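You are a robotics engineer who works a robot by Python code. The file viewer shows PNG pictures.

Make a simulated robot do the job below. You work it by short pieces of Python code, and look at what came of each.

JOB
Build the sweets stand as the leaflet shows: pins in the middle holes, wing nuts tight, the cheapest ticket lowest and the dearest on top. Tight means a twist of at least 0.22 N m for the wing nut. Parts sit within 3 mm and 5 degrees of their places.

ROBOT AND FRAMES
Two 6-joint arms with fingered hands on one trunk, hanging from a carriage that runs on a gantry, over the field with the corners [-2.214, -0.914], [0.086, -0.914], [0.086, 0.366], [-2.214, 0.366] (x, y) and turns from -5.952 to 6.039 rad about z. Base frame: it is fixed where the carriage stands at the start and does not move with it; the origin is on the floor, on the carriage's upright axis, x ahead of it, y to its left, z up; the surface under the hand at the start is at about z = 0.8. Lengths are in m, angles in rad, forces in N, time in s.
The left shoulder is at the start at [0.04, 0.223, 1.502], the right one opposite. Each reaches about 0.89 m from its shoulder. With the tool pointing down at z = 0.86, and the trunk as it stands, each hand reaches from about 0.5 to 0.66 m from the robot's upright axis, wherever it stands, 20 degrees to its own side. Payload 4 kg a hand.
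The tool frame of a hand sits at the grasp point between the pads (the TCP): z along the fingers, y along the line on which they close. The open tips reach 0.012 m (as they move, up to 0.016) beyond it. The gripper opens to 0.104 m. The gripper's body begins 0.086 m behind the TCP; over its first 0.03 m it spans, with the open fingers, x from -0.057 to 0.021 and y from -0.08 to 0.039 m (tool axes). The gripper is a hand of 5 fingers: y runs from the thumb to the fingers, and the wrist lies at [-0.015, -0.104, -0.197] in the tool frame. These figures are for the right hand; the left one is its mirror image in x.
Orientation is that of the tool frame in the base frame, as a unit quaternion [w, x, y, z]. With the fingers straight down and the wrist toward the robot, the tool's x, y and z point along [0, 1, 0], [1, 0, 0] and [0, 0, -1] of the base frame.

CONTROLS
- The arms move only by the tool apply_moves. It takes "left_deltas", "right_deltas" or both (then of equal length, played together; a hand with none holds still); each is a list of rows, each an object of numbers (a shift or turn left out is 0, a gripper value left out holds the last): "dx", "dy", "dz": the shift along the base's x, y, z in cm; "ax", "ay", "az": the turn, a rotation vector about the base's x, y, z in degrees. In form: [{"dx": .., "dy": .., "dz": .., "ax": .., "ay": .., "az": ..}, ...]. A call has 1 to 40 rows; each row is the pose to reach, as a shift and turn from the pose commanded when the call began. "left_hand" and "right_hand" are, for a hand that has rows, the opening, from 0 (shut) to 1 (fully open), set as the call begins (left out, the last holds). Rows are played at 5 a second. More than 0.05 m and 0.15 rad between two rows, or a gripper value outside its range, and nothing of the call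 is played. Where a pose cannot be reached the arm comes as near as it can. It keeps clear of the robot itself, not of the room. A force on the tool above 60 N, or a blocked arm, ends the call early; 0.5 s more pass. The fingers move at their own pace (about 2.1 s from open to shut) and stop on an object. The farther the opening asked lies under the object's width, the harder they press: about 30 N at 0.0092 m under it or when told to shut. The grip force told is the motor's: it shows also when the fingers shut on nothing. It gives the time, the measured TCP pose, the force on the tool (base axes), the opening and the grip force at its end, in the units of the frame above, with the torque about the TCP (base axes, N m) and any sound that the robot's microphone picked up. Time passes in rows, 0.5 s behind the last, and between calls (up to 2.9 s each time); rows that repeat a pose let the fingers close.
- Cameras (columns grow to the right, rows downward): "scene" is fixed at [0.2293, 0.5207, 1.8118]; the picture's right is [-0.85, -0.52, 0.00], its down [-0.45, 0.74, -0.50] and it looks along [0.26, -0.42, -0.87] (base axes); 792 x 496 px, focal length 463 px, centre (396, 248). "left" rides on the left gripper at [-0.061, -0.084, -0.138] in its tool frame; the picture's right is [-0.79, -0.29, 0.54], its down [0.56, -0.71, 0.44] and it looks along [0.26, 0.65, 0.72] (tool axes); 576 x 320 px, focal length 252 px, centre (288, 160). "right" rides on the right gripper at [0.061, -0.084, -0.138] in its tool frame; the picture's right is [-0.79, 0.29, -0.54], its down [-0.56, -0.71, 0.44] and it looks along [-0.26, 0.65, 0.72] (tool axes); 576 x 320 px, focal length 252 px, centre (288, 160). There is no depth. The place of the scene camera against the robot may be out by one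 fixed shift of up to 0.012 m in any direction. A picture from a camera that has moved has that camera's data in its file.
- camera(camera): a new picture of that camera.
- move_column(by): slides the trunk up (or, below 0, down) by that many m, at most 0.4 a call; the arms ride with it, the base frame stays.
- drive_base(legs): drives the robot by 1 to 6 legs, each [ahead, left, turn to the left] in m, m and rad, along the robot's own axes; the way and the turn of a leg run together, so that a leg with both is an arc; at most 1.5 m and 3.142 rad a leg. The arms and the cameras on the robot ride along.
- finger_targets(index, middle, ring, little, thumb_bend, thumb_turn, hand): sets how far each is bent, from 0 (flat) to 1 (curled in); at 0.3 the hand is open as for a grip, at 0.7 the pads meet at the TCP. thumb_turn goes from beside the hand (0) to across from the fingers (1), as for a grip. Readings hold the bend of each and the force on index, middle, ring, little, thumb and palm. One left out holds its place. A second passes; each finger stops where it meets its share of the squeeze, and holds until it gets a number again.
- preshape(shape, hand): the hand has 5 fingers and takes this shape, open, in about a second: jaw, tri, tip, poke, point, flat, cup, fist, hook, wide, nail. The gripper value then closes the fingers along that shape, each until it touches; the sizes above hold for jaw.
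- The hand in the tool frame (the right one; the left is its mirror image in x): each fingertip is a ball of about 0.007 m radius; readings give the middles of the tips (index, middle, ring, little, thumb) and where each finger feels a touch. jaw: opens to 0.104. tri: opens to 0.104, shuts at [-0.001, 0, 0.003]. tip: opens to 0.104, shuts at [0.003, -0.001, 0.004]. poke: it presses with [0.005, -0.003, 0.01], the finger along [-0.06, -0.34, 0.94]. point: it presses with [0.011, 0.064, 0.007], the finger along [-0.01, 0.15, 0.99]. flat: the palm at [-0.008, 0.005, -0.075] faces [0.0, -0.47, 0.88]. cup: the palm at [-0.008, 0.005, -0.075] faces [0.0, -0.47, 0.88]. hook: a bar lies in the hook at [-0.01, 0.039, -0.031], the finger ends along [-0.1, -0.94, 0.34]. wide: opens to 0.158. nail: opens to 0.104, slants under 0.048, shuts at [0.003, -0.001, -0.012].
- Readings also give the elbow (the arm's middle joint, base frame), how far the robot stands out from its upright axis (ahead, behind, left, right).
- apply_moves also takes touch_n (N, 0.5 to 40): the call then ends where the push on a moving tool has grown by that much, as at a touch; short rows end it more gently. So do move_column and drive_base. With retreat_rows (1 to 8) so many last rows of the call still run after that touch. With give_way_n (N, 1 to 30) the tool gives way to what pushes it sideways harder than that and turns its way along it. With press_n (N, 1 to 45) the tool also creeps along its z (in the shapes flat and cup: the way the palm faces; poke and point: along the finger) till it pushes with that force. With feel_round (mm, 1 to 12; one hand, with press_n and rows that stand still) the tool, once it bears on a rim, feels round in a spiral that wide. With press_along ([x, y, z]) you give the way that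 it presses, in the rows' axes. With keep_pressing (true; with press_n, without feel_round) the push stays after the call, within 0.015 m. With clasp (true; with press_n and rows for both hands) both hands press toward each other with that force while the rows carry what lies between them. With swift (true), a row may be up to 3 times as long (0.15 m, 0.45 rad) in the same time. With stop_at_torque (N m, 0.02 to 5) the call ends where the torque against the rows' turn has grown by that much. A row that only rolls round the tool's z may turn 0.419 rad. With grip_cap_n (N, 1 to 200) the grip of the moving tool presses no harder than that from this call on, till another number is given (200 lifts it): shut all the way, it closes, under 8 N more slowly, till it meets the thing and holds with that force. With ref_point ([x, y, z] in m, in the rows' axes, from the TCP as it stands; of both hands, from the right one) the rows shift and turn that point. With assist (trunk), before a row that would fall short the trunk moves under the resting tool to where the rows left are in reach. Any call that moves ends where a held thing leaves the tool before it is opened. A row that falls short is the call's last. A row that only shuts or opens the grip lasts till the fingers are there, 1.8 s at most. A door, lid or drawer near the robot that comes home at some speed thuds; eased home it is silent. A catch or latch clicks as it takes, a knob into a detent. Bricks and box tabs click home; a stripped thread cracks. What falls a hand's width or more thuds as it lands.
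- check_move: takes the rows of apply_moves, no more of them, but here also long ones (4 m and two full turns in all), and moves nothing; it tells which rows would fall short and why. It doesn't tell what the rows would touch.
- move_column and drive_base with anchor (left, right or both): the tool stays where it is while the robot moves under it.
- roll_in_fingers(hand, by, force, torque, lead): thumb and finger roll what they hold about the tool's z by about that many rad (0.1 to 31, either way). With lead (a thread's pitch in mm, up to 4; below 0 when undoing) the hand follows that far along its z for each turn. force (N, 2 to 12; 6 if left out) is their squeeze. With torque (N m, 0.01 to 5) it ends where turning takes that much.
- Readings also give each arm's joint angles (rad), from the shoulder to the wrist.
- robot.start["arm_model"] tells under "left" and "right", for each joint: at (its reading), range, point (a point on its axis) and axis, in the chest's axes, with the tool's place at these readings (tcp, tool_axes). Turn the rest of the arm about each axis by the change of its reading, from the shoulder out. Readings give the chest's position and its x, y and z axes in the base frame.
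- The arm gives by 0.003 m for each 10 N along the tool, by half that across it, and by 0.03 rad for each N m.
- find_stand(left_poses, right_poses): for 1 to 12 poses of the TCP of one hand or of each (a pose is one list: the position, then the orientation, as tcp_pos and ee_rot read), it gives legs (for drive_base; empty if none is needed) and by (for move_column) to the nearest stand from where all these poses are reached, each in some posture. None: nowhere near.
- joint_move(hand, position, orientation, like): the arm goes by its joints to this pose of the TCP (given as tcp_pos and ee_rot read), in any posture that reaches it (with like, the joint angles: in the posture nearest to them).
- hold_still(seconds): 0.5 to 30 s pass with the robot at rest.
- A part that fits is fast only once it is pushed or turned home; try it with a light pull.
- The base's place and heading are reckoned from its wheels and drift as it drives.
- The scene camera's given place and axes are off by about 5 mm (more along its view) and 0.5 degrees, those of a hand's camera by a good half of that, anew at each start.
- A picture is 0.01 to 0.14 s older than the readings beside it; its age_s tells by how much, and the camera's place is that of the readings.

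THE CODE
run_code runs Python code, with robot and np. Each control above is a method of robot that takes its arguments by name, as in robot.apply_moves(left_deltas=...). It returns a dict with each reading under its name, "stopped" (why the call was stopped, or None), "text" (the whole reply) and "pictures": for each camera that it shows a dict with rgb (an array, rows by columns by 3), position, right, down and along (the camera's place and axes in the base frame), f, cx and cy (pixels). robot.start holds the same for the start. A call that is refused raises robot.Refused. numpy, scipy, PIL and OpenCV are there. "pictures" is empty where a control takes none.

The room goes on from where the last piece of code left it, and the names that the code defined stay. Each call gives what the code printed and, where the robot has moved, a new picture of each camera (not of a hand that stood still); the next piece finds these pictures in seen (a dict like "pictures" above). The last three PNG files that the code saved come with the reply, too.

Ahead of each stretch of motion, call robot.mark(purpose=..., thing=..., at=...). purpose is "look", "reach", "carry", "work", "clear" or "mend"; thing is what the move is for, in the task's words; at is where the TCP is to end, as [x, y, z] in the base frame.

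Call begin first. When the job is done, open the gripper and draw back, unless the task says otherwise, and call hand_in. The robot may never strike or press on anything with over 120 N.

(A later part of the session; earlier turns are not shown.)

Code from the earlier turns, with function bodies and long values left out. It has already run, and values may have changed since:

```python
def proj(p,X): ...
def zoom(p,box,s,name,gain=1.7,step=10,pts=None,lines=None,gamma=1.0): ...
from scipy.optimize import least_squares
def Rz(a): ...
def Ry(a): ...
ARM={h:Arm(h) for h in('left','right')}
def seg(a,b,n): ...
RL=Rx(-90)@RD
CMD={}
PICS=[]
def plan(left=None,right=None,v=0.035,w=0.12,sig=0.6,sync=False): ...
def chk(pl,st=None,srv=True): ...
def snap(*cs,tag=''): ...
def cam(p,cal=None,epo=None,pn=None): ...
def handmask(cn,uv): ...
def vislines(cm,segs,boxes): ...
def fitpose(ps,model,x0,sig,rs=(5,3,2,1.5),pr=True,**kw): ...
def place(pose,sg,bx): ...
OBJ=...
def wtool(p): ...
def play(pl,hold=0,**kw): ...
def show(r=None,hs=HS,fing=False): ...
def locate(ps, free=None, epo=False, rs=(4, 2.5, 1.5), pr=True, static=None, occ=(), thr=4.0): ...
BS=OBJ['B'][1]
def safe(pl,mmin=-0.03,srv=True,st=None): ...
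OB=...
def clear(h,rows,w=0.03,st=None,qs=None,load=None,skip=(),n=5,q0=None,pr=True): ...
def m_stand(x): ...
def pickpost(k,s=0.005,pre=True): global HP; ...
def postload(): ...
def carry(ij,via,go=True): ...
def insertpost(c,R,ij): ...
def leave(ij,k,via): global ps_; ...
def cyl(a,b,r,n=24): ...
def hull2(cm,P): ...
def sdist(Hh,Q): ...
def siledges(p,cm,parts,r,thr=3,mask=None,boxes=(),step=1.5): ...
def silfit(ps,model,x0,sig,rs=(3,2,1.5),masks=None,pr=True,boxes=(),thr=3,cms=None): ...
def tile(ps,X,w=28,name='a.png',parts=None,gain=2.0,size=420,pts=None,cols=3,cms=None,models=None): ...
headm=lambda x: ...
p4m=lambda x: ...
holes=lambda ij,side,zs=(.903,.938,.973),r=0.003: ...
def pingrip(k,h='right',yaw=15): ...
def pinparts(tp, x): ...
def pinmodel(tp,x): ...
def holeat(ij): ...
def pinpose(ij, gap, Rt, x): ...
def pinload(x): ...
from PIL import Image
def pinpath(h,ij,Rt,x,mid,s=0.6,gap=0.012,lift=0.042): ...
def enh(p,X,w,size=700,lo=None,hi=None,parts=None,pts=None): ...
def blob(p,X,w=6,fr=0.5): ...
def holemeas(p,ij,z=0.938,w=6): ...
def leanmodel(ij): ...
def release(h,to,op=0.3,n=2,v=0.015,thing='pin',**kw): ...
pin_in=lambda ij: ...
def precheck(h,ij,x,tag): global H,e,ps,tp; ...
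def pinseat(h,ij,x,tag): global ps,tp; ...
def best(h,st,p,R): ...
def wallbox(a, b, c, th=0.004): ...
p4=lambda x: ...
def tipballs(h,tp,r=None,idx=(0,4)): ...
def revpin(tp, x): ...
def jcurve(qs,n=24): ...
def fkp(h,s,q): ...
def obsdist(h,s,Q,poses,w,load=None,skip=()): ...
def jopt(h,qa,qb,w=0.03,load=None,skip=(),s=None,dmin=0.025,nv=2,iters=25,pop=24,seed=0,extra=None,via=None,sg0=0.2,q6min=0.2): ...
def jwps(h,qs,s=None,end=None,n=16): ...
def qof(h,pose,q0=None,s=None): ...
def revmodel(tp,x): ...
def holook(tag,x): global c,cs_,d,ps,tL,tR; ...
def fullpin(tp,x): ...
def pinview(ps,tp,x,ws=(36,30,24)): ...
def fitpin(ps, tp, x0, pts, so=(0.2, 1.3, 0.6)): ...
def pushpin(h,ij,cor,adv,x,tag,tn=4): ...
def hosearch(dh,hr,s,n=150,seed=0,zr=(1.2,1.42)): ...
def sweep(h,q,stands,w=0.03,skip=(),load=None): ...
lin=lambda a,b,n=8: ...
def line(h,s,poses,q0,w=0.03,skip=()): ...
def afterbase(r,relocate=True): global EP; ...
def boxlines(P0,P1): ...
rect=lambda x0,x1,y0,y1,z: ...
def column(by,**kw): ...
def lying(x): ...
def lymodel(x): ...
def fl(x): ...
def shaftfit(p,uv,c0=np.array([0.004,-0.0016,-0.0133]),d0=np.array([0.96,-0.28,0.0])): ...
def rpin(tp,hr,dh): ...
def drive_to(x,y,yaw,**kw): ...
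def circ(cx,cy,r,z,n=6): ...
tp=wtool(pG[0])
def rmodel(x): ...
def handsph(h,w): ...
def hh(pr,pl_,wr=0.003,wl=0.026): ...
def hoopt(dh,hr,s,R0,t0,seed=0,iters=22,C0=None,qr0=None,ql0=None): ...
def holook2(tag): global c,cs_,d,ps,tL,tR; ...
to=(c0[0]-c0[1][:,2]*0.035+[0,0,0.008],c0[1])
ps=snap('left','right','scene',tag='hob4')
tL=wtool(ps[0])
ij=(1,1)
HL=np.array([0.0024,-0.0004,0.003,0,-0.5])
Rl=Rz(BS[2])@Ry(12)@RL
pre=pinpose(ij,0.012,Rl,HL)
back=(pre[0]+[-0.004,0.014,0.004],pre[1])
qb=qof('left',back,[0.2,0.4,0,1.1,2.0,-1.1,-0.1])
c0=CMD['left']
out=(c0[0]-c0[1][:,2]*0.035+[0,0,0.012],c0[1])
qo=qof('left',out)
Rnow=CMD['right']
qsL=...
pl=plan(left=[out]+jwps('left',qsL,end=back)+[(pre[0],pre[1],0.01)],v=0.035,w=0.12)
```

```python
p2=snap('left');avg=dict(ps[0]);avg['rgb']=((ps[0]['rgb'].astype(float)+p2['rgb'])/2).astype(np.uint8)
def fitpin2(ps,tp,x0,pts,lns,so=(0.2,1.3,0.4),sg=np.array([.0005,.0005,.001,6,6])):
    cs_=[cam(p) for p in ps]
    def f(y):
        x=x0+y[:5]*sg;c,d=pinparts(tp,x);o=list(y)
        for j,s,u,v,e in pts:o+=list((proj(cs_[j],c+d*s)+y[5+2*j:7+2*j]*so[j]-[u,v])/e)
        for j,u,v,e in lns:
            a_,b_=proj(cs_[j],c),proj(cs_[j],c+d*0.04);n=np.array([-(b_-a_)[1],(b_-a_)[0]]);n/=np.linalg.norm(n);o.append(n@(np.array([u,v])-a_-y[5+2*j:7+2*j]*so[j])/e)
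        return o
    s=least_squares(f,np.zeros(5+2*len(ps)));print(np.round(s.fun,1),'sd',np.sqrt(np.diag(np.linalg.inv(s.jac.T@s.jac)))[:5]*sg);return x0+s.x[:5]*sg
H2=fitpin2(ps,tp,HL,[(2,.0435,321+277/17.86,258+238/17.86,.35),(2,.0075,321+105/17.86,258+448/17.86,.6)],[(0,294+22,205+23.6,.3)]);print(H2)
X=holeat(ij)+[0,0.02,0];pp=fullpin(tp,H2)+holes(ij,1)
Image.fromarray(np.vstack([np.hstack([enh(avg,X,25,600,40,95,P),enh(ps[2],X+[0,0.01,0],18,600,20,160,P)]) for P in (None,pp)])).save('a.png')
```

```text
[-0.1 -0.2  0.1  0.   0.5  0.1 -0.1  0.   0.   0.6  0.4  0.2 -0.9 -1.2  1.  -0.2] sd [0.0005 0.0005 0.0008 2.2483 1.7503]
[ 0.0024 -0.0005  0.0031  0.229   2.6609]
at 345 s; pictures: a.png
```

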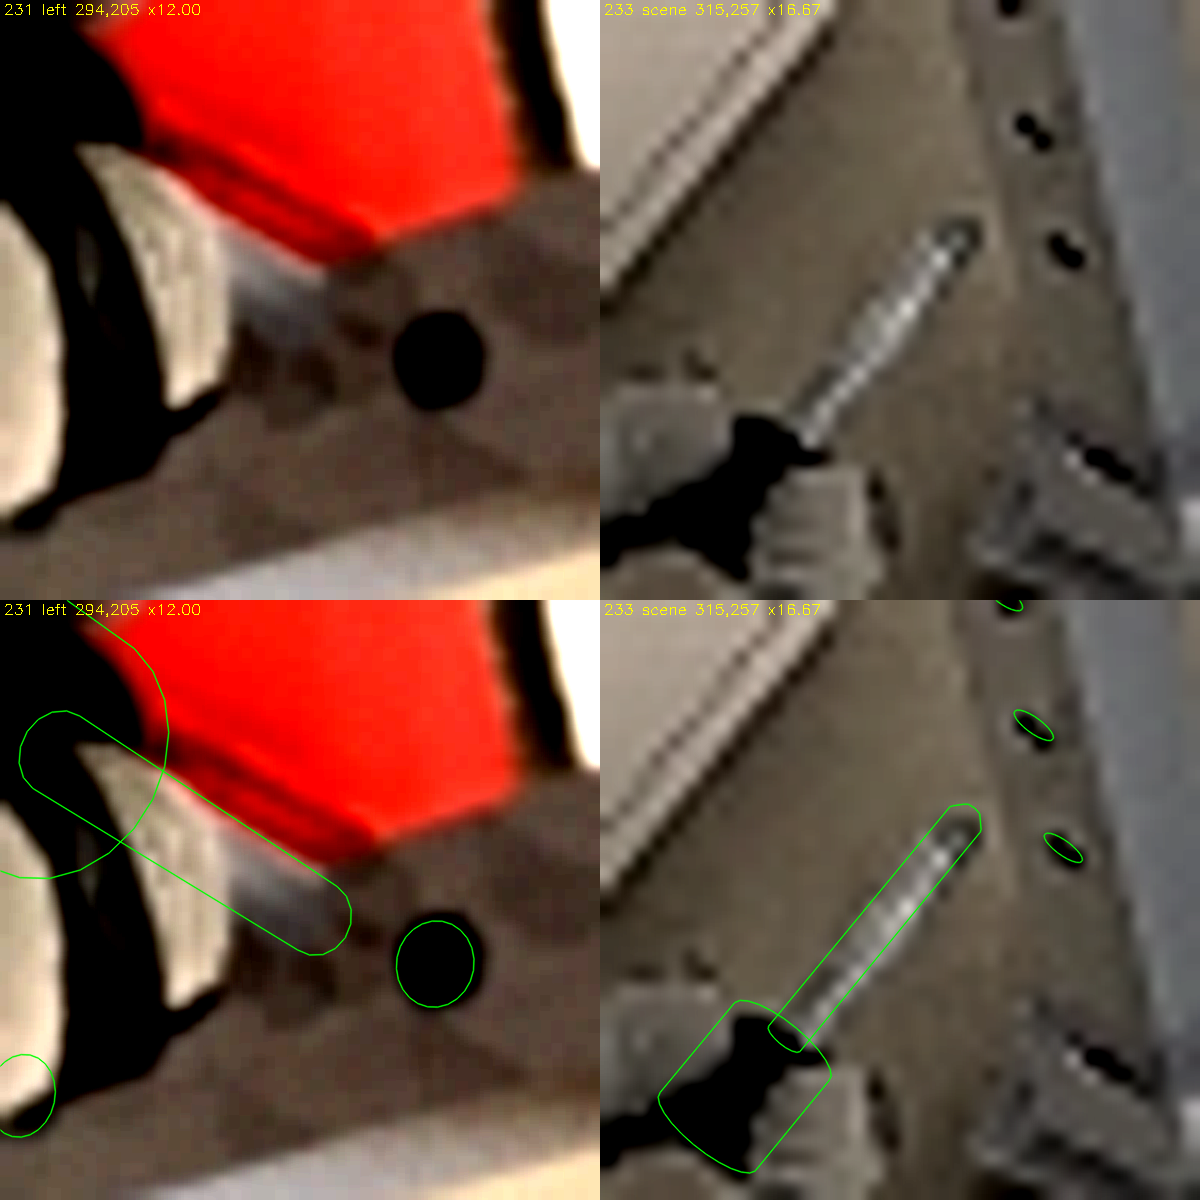

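```python
T=OBJ['T'][1];ln=[]
for z in (0.8155,0.83):ln+=rect(T[0],T[1],0.0925,0.145 if z<0.82 else 0.085,z)
im1=zoom(cam(avg),(270,150,370,260),7,None,lines=ln,step=0,gain=2.2)
im2=zoom(cam(PICS[228]),(270,150,370,260),7,None,step=0,gain=2.2)
Image.fromarray(np.hstack([im1,im2])).save('a.png')
```

```text
at 345 s; pictures: a.png
```

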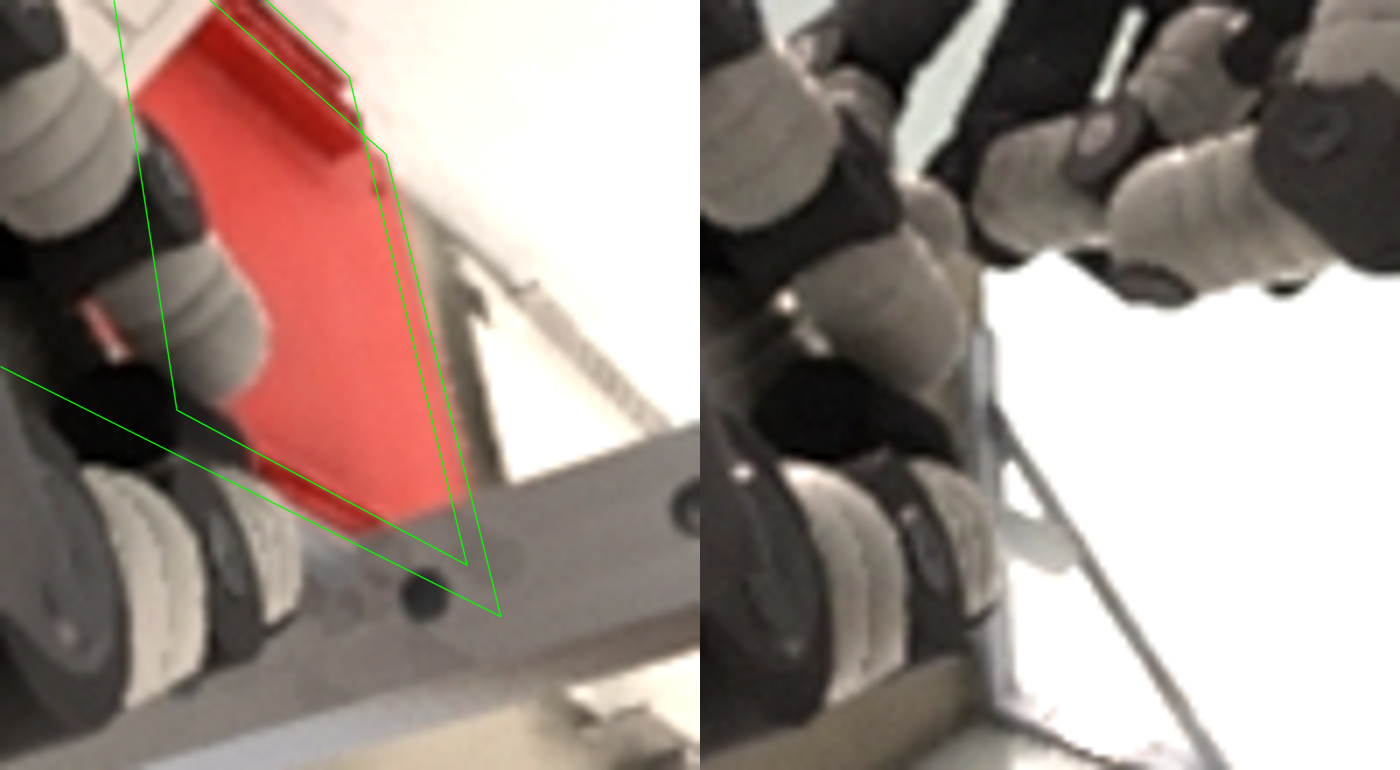

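```python
HL=np.array([0.0024,-0.0005,0.0028,1.0,2.8]);a=Rz(BS[2])@[0,-1,0.]
off=tp[0]-CMD['left'][0];tg=pinpose(ij,0.003,CMD['left'][1],HL);tg=(tg[0]-off+[0,0,0.0003],tg[1]);print(tg[0]-CMD['left'][0])
robot.mark(purpose='work',thing='pin',at=list(pinpose(ij,-0.04,Rl,HL)[0]))
r=play(plan(left=[tg],v=0.004,w=0.03,sig=0.5),touch_n=3);show(hs=['left'],fing=True)
precheck('left',ij,HL,'pin2pre2')
```

```text
[-0.0011 -0.0105 -0.0008]
t 346.5 stopped: None | stand [0.072 0.071 1.436 0.005]
  left [0.5793 0.2479 0.9385] [-92.7  12.2   0.4] err [-0.7 -0.3 -1. ] [-0.1  0.2  0.1] F [0.1, 0.2, 0.5] T [0.0, -0.01, -0.02] w 0.0079 g 5.1 q [ 0.2   0.3   0.    1.04  1.94 -1.08 -0.1 ]
    ff [3.0, 3.5, 0.0, 0.0, 5.0, 0.1] tips [[-0.0061, 0.0082, 0.0049], [0.0097, 0.0111, 0.0029], [0.0268, -0.0042, -0.0654], [0.0435, -0.0074, -0.0703], [0.0004, -0.014, 0.003]]
   stops so far: 1, the hardest at 65 N
epo [ 0.0027  0.0004 -0.0045] l/T:8(0.14) l/SH:17(0.28) l/TR:6(0.06) l/S11:52(0.18) l/S1-1:51(0.16)
tool-cmd [0.0002 0.0002 0.0008]
hole 0.938 [-0.6  0.   0.7] dia 5.8
gap 0.001695374725190972 lat [ 0.0004 -0.      0.0006] dir [-0.0146 -0.9999 -0.0004]
at 347 s; pictures: scene, left, a.png
```

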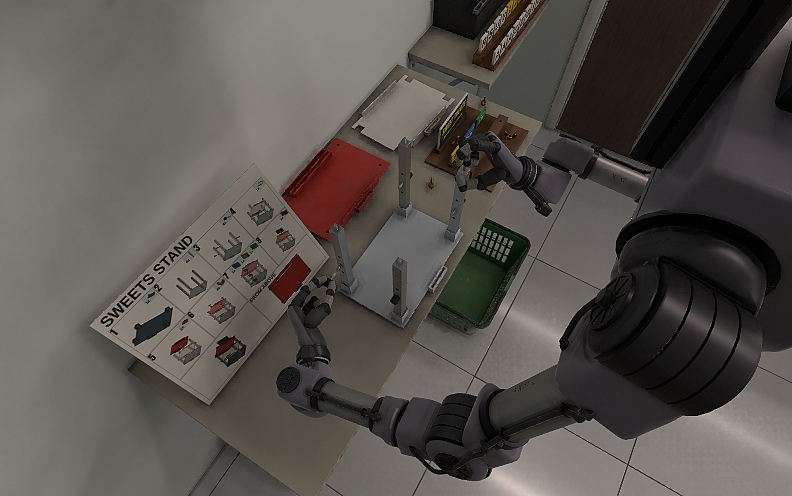

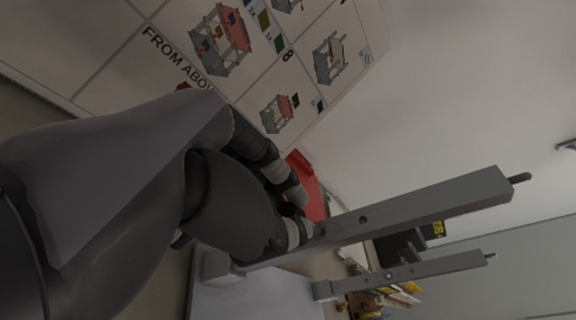

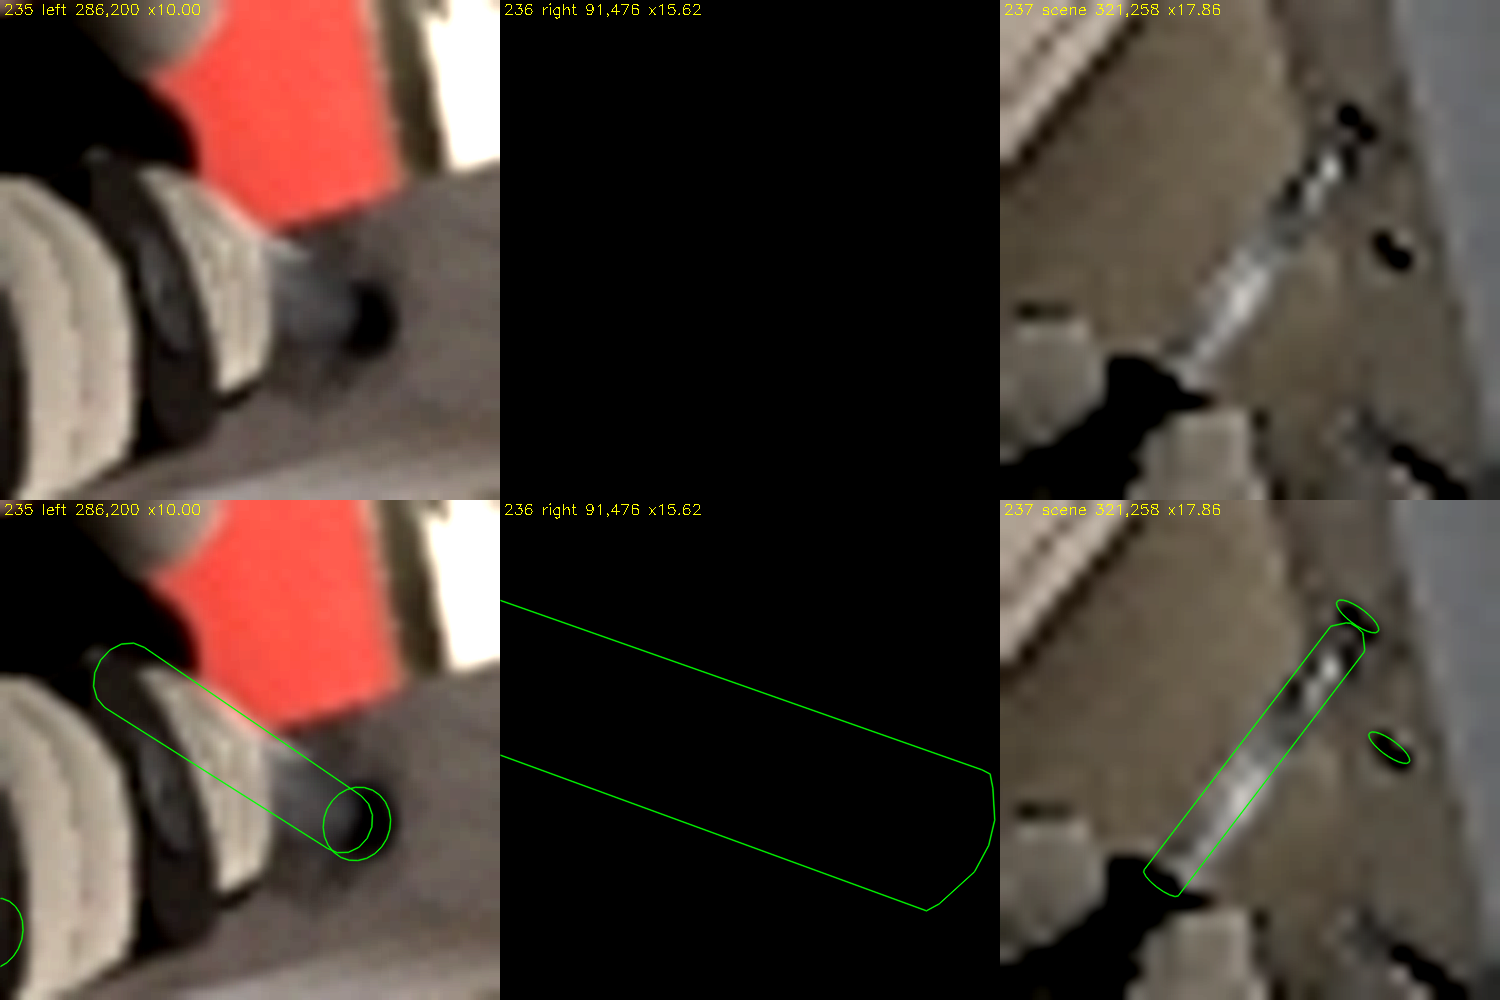

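```python
pushpin('left',ij,np.array([0.0003,0,0.0008]),0.047,HL,'pin2in',tn=5.5)
```

```text
left 15 rows m 0.41 |q6| 1.02 dq 0.03 end [ 0.18  0.21  0.    1.11  1.85 -1.02 -0.07]
t 349.8 stopped: stopped in row 14 (left hand): the force on the tool changed by as much as was asked; the commanded pose now lies on the row's line, as far along as the tool got | stand [0.072 0.071 1.436 0.005]
  left [0.5793 0.2097 0.9408] [-92.6  12.2   0.3] err [0. 0. 0.] [0. 0. 0.] F [0.9, 0.9, 3.6] T [0.0, -0.02, 0.0] w 0.008 g 7.6 q [ 0.16  0.23  0.    1.13  1.86 -1.02 -0.06]
    ff [4.9, 3.9, 0.0, 0.0, 7.4, 0.0] tips [[-0.0064, 0.0085, 0.0031], [0.0107, 0.0102, 0.0032], [0.0268, -0.0042, -0.0654], [0.0439, -0.0074, -0.0704], [-0.001, -0.0136, 0.0032]]
   stops so far: 1, the hardest at 65 N | stopped in row 14 (left hand): the force on the tool changed by as much as was asked; the commanded pose now lies on the row's line, as far along as the tool got
adv 0.03854760364922903
lean [ 0.9609 -0.0065 -0.0002 -0.0001] +- [0.152  0.1121 0.0003 0.0004]
epo [ 0.0027  0.0004 -0.0045] l/lean:52(0.26) l/T:4(0.06) l/SH:17(0.21) l/TR:7(0.09) l/S1-1:50(0.10) s/lean:42(0.14)
tool [0.5794 0.2102 0.9415] gap head-post 5.5 mm
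at 350 s; pictures: scene, left, a.png
```

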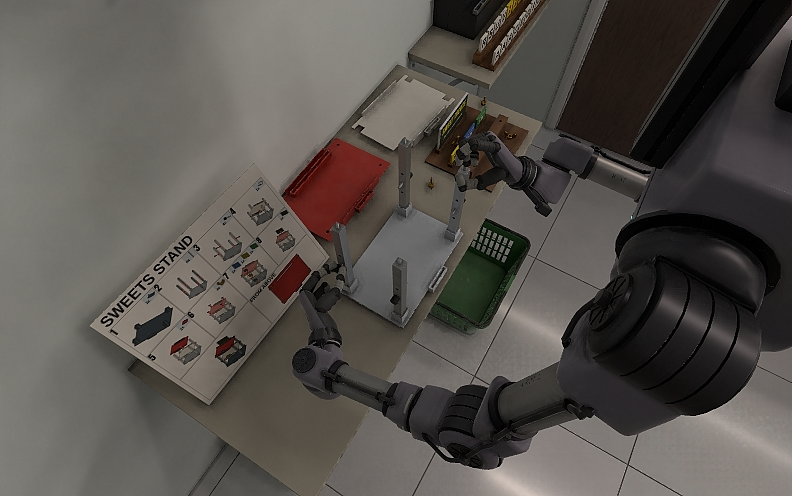

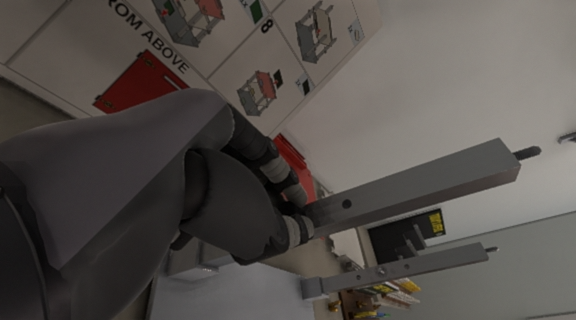

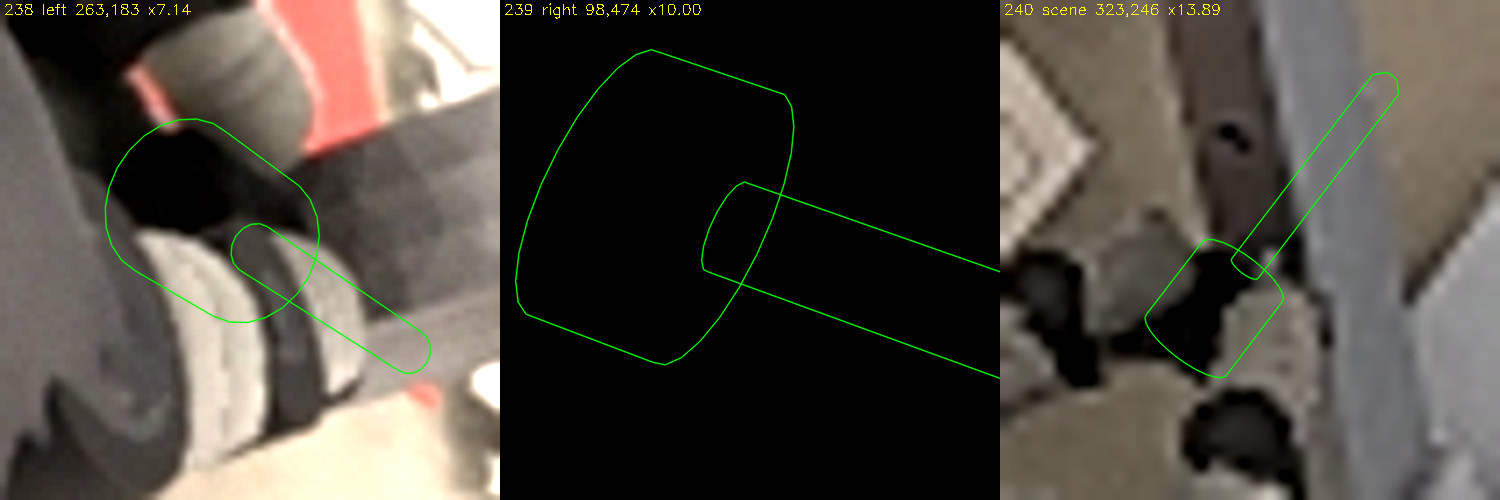

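```python
c0=CMD['left']
pl={'left':[(c0[0]+a*s+[0.0002,0,z],c0[1]) for s,z in ((0.0005,0.0008),(0.002,0.0013),(0.004,0.0013),(0.006,0.0013),(0.0075,0.0013),(0.009,0.0013),(0.009,0.0013),(0.009,0.0013))]}
r=play(pl,touch_n=8);show(hs=['left'],fing=True);pinseat('left',ij,HL,'pin2in2')
```

```text
t 351.5 stopped: None | stand [0.072 0.07  1.435 0.005]
  left [0.5803 0.2033 0.9411] [-92.5  12.4   0.6] err [ 0.9  2.6 -1. ] [0.1 0.2 0.3] F [0.0, 5.1, 2.3] T [0.04, -0.02, 0.02] w 0.0081 g 8.0 q [ 0.16  0.22  0.    1.14  1.84 -1.01 -0.05]
    ff [4.1, 9.0, 0.1, 0.0, 8.2, 0.0] tips [[-0.0064, 0.0085, 0.0031], [0.0107, 0.0102, 0.0032], [0.0268, -0.0042, -0.0654], [0.0439, -0.0074, -0.0704], [-0.0003, -0.0129, 0.0034]]
   stops so far: 1, the hardest at 65 N
lean [ 1.6196 -0.0856 -0.0002 -0.0001] +- [0.1374 0.1063 0.0003 0.0004]
epo [ 0.0027  0.0004 -0.0045] l/lean:51(0.22) l/T:5(0.19) l/SH:16(0.23) l/TR:7(0.06) l/S1-1:56(0.10) s/lean:46(0.16)
tool [0.5797 0.2042 0.9419] gap head-post 1.0 mm
at 352 s; pictures: scene, left, a.png
```

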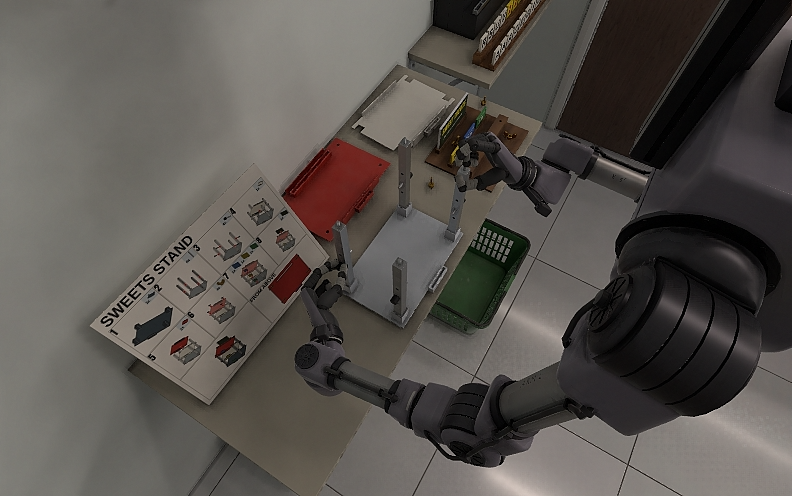

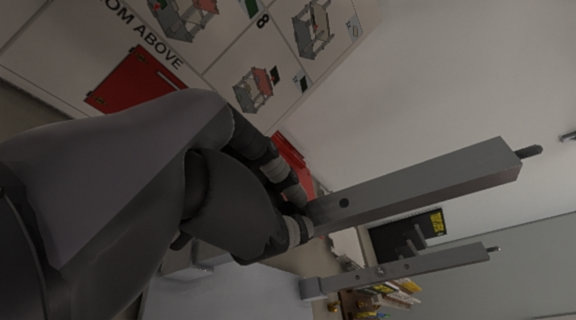

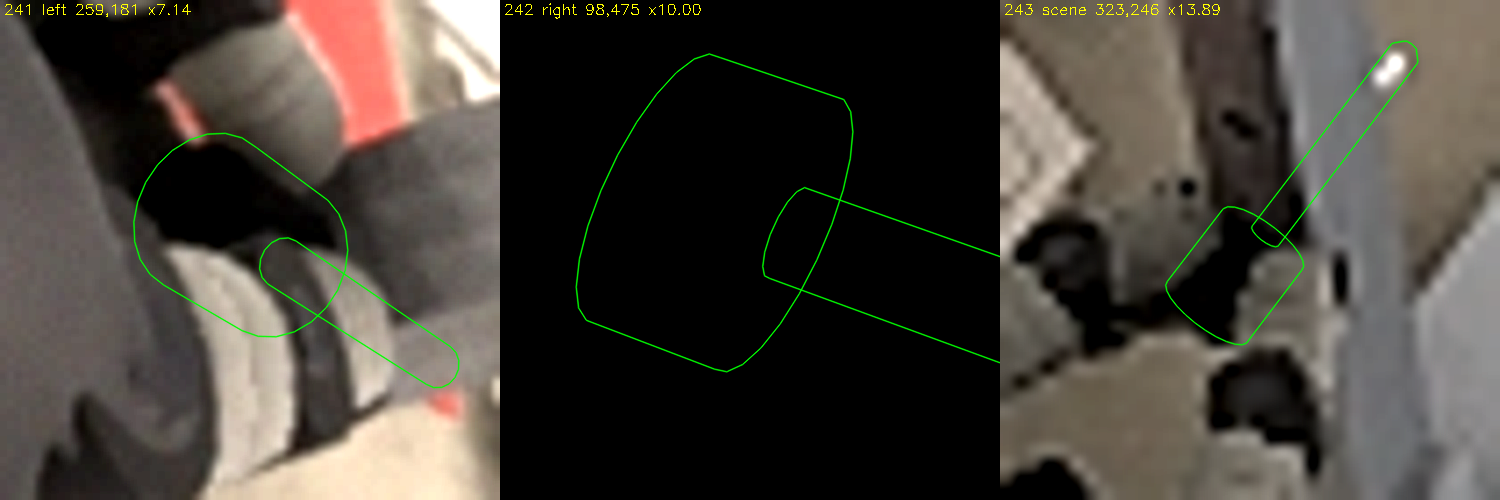

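```python
c0=CMD['left'];release('left',(c0[0]-a*0.042+[0,0,0.001],c0[1]),0.3,n=3)
OB['pinFL']=(holeat(ij)+a*0.0127,[0.008,0.028,0.008],Rz(BS[2]))
ps=snap('left','scene',tag='pin2done')
X=locate(ps,free={'lean':(leanmodel(ij),[0,0,0,0],[1.5,1.5,.0004,.0004])},static=[k for k in OBJ if k!='S%d%d'%ij])
Image.fromarray(np.hstack([enh(ps[0],holeat(ij),30,700,5,110,pin_in(ij)),enh(ps[1],holeat(ij),16,700,5,150,pin_in(ij))])).save('a.png')
for q in (PICS[164],PICS[167]):pass
Image.fromarray(np.vstack([zoom(cam(PICS[i]),b,6,None,step=0,gain=1.6) for i,b in ((164,(190,0,390,170)),(133,(190,0,390,130)))])).save('b.png')
```

```text
left 8 rows m 0.41 |q6| 1.02 dq 0.03 end [ 0.2   0.29  0.    1.06  1.92 -1.07 -0.08]
lean [ 0.0082 -0.0729 -0.0002 -0.0001] +- [0.1614 0.1086 0.0003 0.0004]
epo [ 0.0027  0.0004 -0.0045] l/lean:52(0.17) l/T:5(0.04) l/SH:18(0.25) l/TR:6(0.12) l/S1-1:47(0.10) s/lean:44(0.17)
at 355 s; pictures: scene, left, a.png, b.png
```

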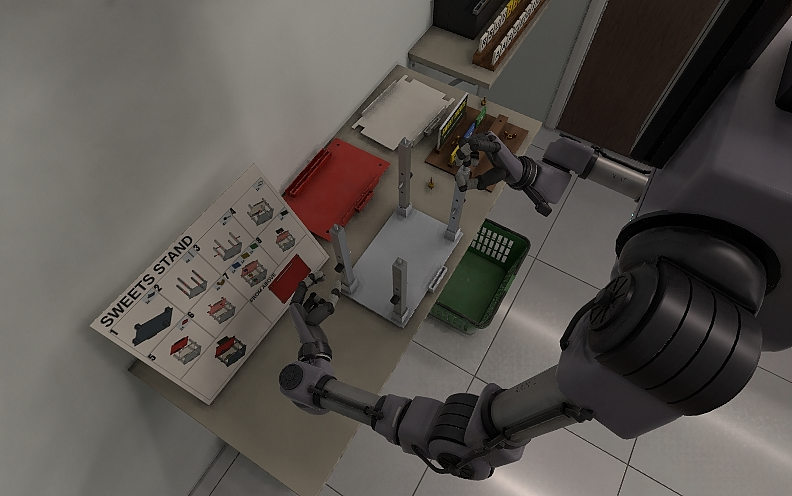

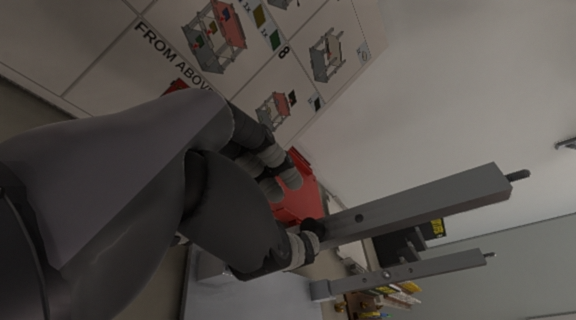

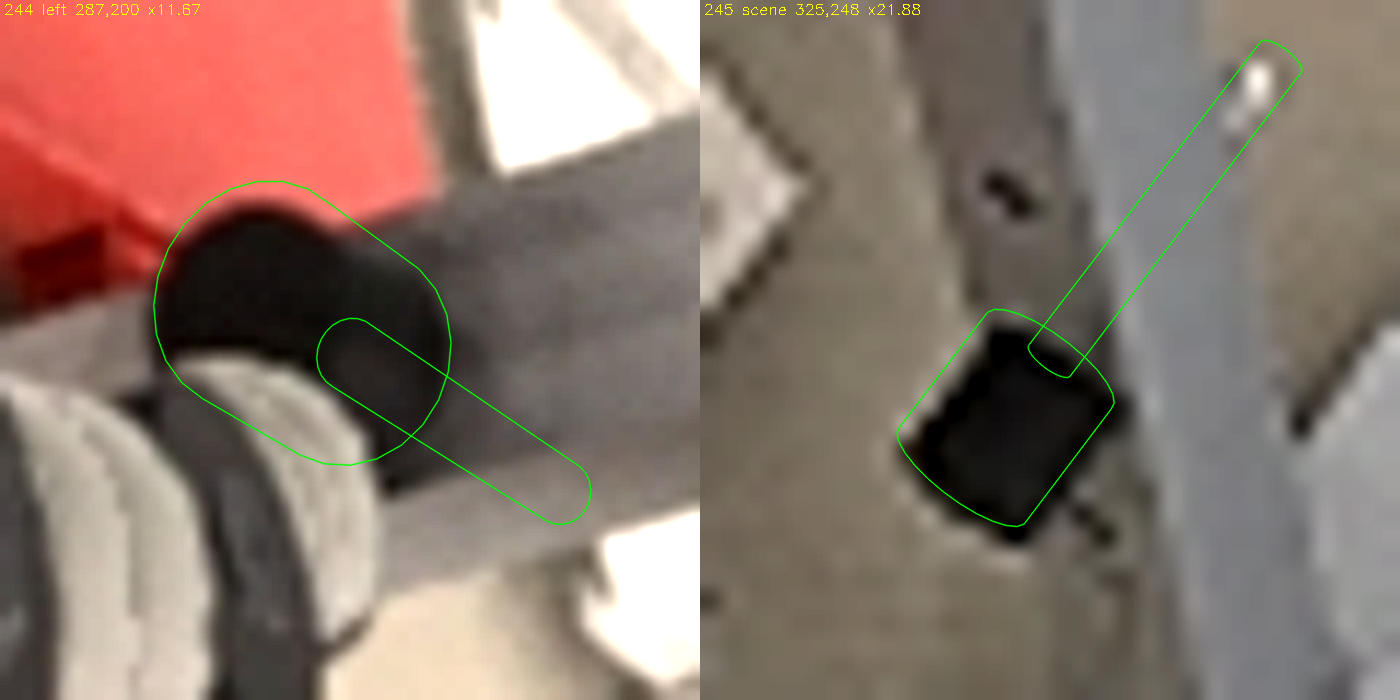

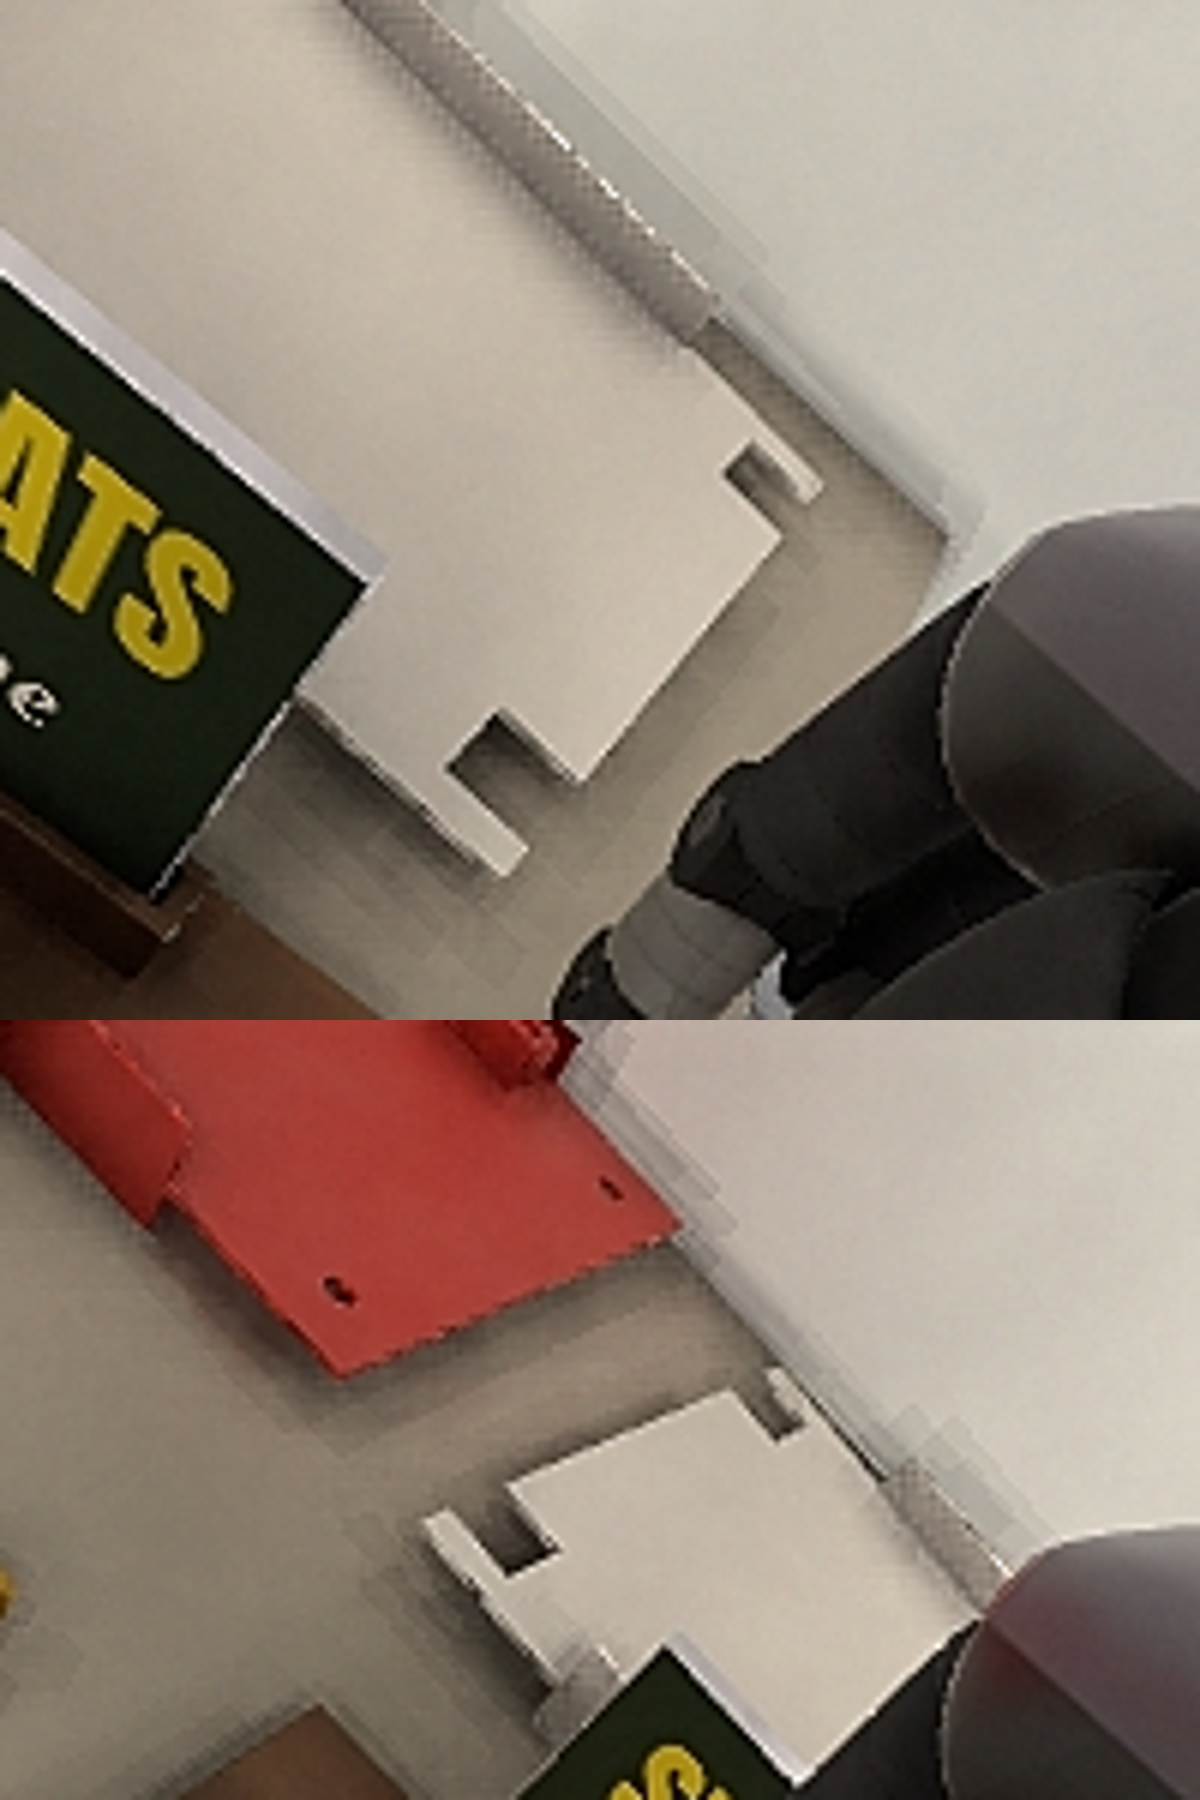

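```python
SHp=OBJ['SH'][1];Tp=OBJ['T'][1]
def vis(X,minres=0):
    o=[]
    for q in PICS:
        if q['cam']=='scene':continue
        try:cm=cam(q)
        except Exception:continue
        dep=(X-cm['position'])@cm['along']
        if dep<0.05:continue
        uv=proj(cm,X)
        if 15<uv[0]<561 and 15<uv[1]<305 and not handmask(q['cam'],uv[None])[0]:o.append((round(float(np.linalg.norm(X-cm['position'])),3),q['i'],q['cam'],np.round(uv),np.round(cm['position'],2)))
    return sorted(o,key=lambda x:x[0])
XS=np.r_[SHp[:2],0.82]+Rz(SHp[2])@[-0.1,0,0];XT=np.r_[Tp[:2],0.82]+[-0.1,0,0]
for x in vis(XS)[:14]:print(x)
print()
for x in vis(XT)[:14]:print(x)
```

```text
(0.272, 169, 'right', array([177.,  28.]), array([ 0.46, -0.45,  0.98]))
(0.275, 167, 'right', array([182.,  28.]), array([ 0.46, -0.45,  0.98]))
(0.29, 164, 'right', array([169.,  55.]), array([ 0.46, -0.45,  1.01]))
(0.312, 151, 'right', array([304.,  97.]), array([ 0.39, -0.34,  1.  ]))
(0.331, 148, 'right', array([291., 109.]), array([ 0.39, -0.35,  1.02]))
(0.41, 14, 'left', array([246.,  65.]), array([0.52, 0.01, 0.96]))
(0.503, 5, 'right', array([104., 114.]), array([ 0.43, -0.52,  1.24]))
(0.516, 1, 'right', array([207., 134.]), array([ 0.35, -0.38,  1.24]))
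(0.596, 22, 'left', array([345.,  40.]), array([0.52, 0.21, 0.96]))
(0.643, 34, 'left', array([316.,  17.]), array([0.47, 0.25, 0.94]))
(0.645, 26, 'left', array([324.,  33.]), array([0.47, 0.26, 0.94]))
(0.645, 31, 'left', array([314.,  19.]), array([0.47, 0.26, 0.94]))
(0.65, 37, 'left', array([301.,  48.]), array([0.48, 0.27, 0.94]))
(0.65, 40, 'left', array([301.,  48.]), array([0.48, 0.27, 0.94]))

(0.326, 22, 'left', array([299., 139.]), array([0.52, 0.21, 0.96]))
(0.375, 34, 'left', array([270., 109.]), array([0.47, 0.25, 0.94]))
(0.376, 26, 'left', array([271., 117.]), array([0.47, 0.26, 0.94]))
(0.377, 31, 'left', array([268., 110.]), array([0.47, 0.26, 0.94]))
(0.403, 17, 'left', array([317., 144.]), array([0.5 , 0.27, 1.01]))
(0.425, 41, 'right', array([381.,  74.]), array([ 0.29, -0.05,  0.98]))
(0.43, 138, 'right', array([269.,  28.]), array([ 0.38, -0.27,  1.02]))
(0.462, 136, 'right', array([188.,  92.]), array([ 0.42, -0.3 ,  1.1 ]))
(0.55, 195, 'left', array([310., 157.]), array([0.37, 0.38, 1.03]))
(0.555, 186, 'left', array([314., 159.]), array([0.38, 0.39, 1.03]))
(0.562, 183, 'left', array([315., 161.]), array([0.38, 0.39, 1.03]))
(0.608, 70, 'left', array([486.,  72.]), array([0.38, 0.38, 1.15]))
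(0.634, 67, 'left', array([506.,  65.]), array([0.38, 0.42, 1.15]))
(0.694, 217, 'left', array([343., 182.]), array([0.37, 0.55, 1.03]))
at 355 s; pictures: none, as the robot has not moved
```

```python
ims=[enh(PICS[i],X,w,500,10,150) for i,X,w in ((22,XT,55),(34,XT,50),(14,XS,45),(5,XS,40),(1,XS,40),(245,XS,30),(245,XT,30),(41,XT,50),(138,XT+[0.02,-0.04,0],55))]
Image.fromarray(np.vstack([np.hstack(ims[i:i+3]) for i in (0,3,6)])).save('a.png')
```

```text
at 355 s; pictures: a.png
```

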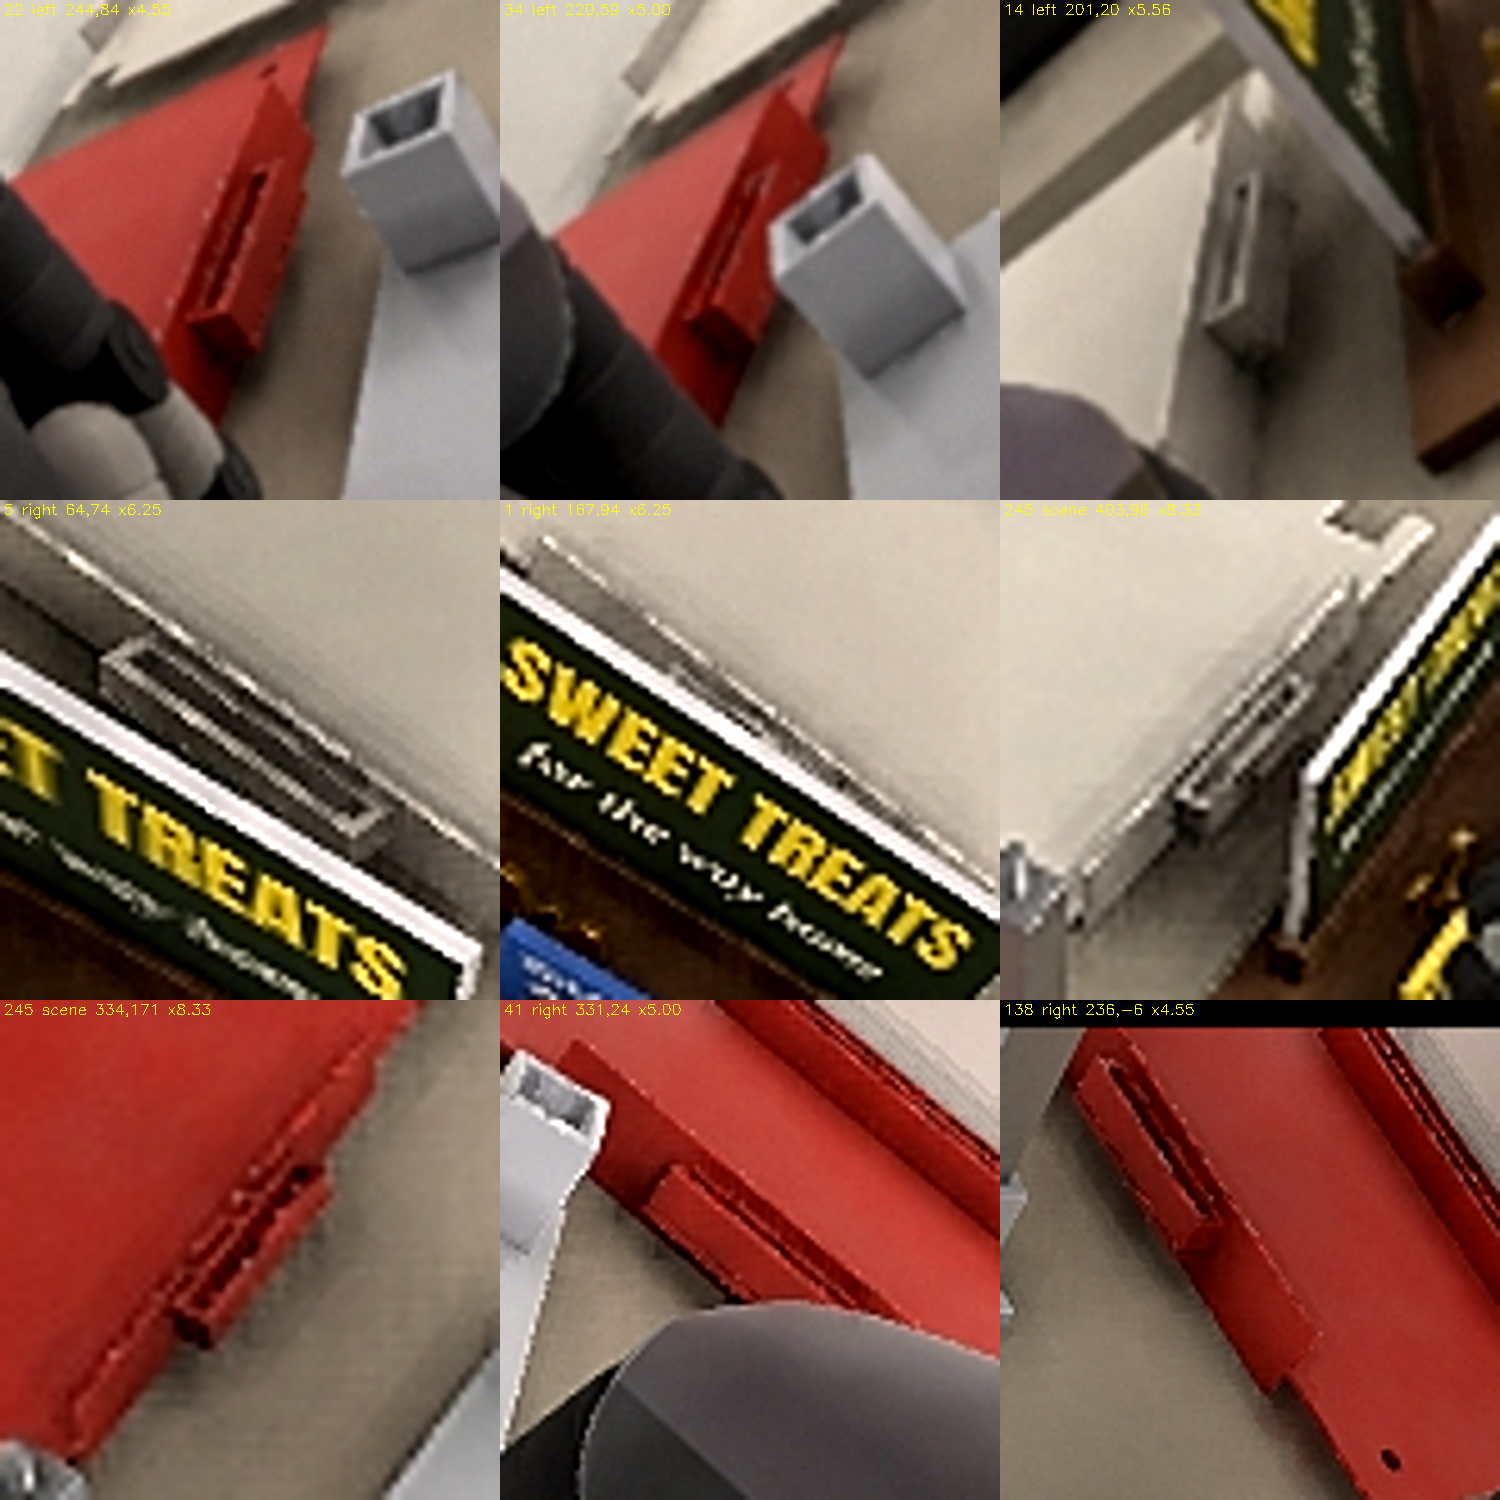

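```python
def m_holder(pose,x):
    xf,hy,zt,zb,lz,ly=x;sg=[]
    for j in (-1,1):sg+=[([xf,j*hy,zt],[xf,j*hy,zb]),([xf,j*hy,zt],[-0.0925,j*hy,zt]),([-0.0925,j*ly,lz],[-0.0925,j*ly,0.801]),([xf,j*hy,zb],[-0.0925,j*hy,zb])]
    sg+=[([xf,-hy,zt],[xf,hy,zt]),([xf,-hy,zb],[xf,hy,zb]),([-0.0925,-ly,lz],[-0.0925,ly,lz])]
    return place(pose,sg,[([(xf-0.0925)/2,0,(zt+zb)/2],[(-0.0925-xf)/2-.0003,hy-.0003,(zt-zb)/2-.0003])])
x0=[-0.108,0.034,0.822,0.804,0.83,0.085]
gr=[(22,Tp),(34,Tp),(41,Tp),(138,Tp),(14,SHp),(5,SHp)]
def hv(x):
    ims=[]
    for i,po in gr:
        q=PICS[i];cm=cam(q);X=np.r_[po[:2],0.815]+Rz(po[2])@[-0.1,0,0];uv=np.round(proj(cm,X));w=40;m=m_holder(po,x)
        ims.append(zoom(cm,(uv[0]-w,uv[1]-w,uv[0]+w,uv[1]+w),6.5,None,step=0,gain=2.0,lines=vislines(cm,m[0],m[1])))
    Image.fromarray(np.vstack([np.hstack(ims[:3]),np.hstack(ims[3:])])).save('a.png')
xh=fitpose([PICS[i] for i,_ in gr[:4]],lambda x:m_holder(Tp,x),x0,np.array([.003,.003,.003,.003,.002,.003]),rs=(3,2,1.5),thr=2)
xh2=fitpose([PICS[i] for i,_ in gr[4:]],lambda x:m_holder(SHp,x),xh,np.array([.002,.002,.002,.002,.002,.003]),rs=(2,1.5),thr=2)
hv(xh)
```

```text
fit [-0.1036  0.0338  0.8262  0.7965  0.8307  0.0831] n [20, 24, 38, 40] med 0.22 px
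fit [-0.1028  0.0346  0.8266  0.799   0.8314  0.0851] n [27, 44] med 0.15 px
at 355 s; pictures: a.png
```

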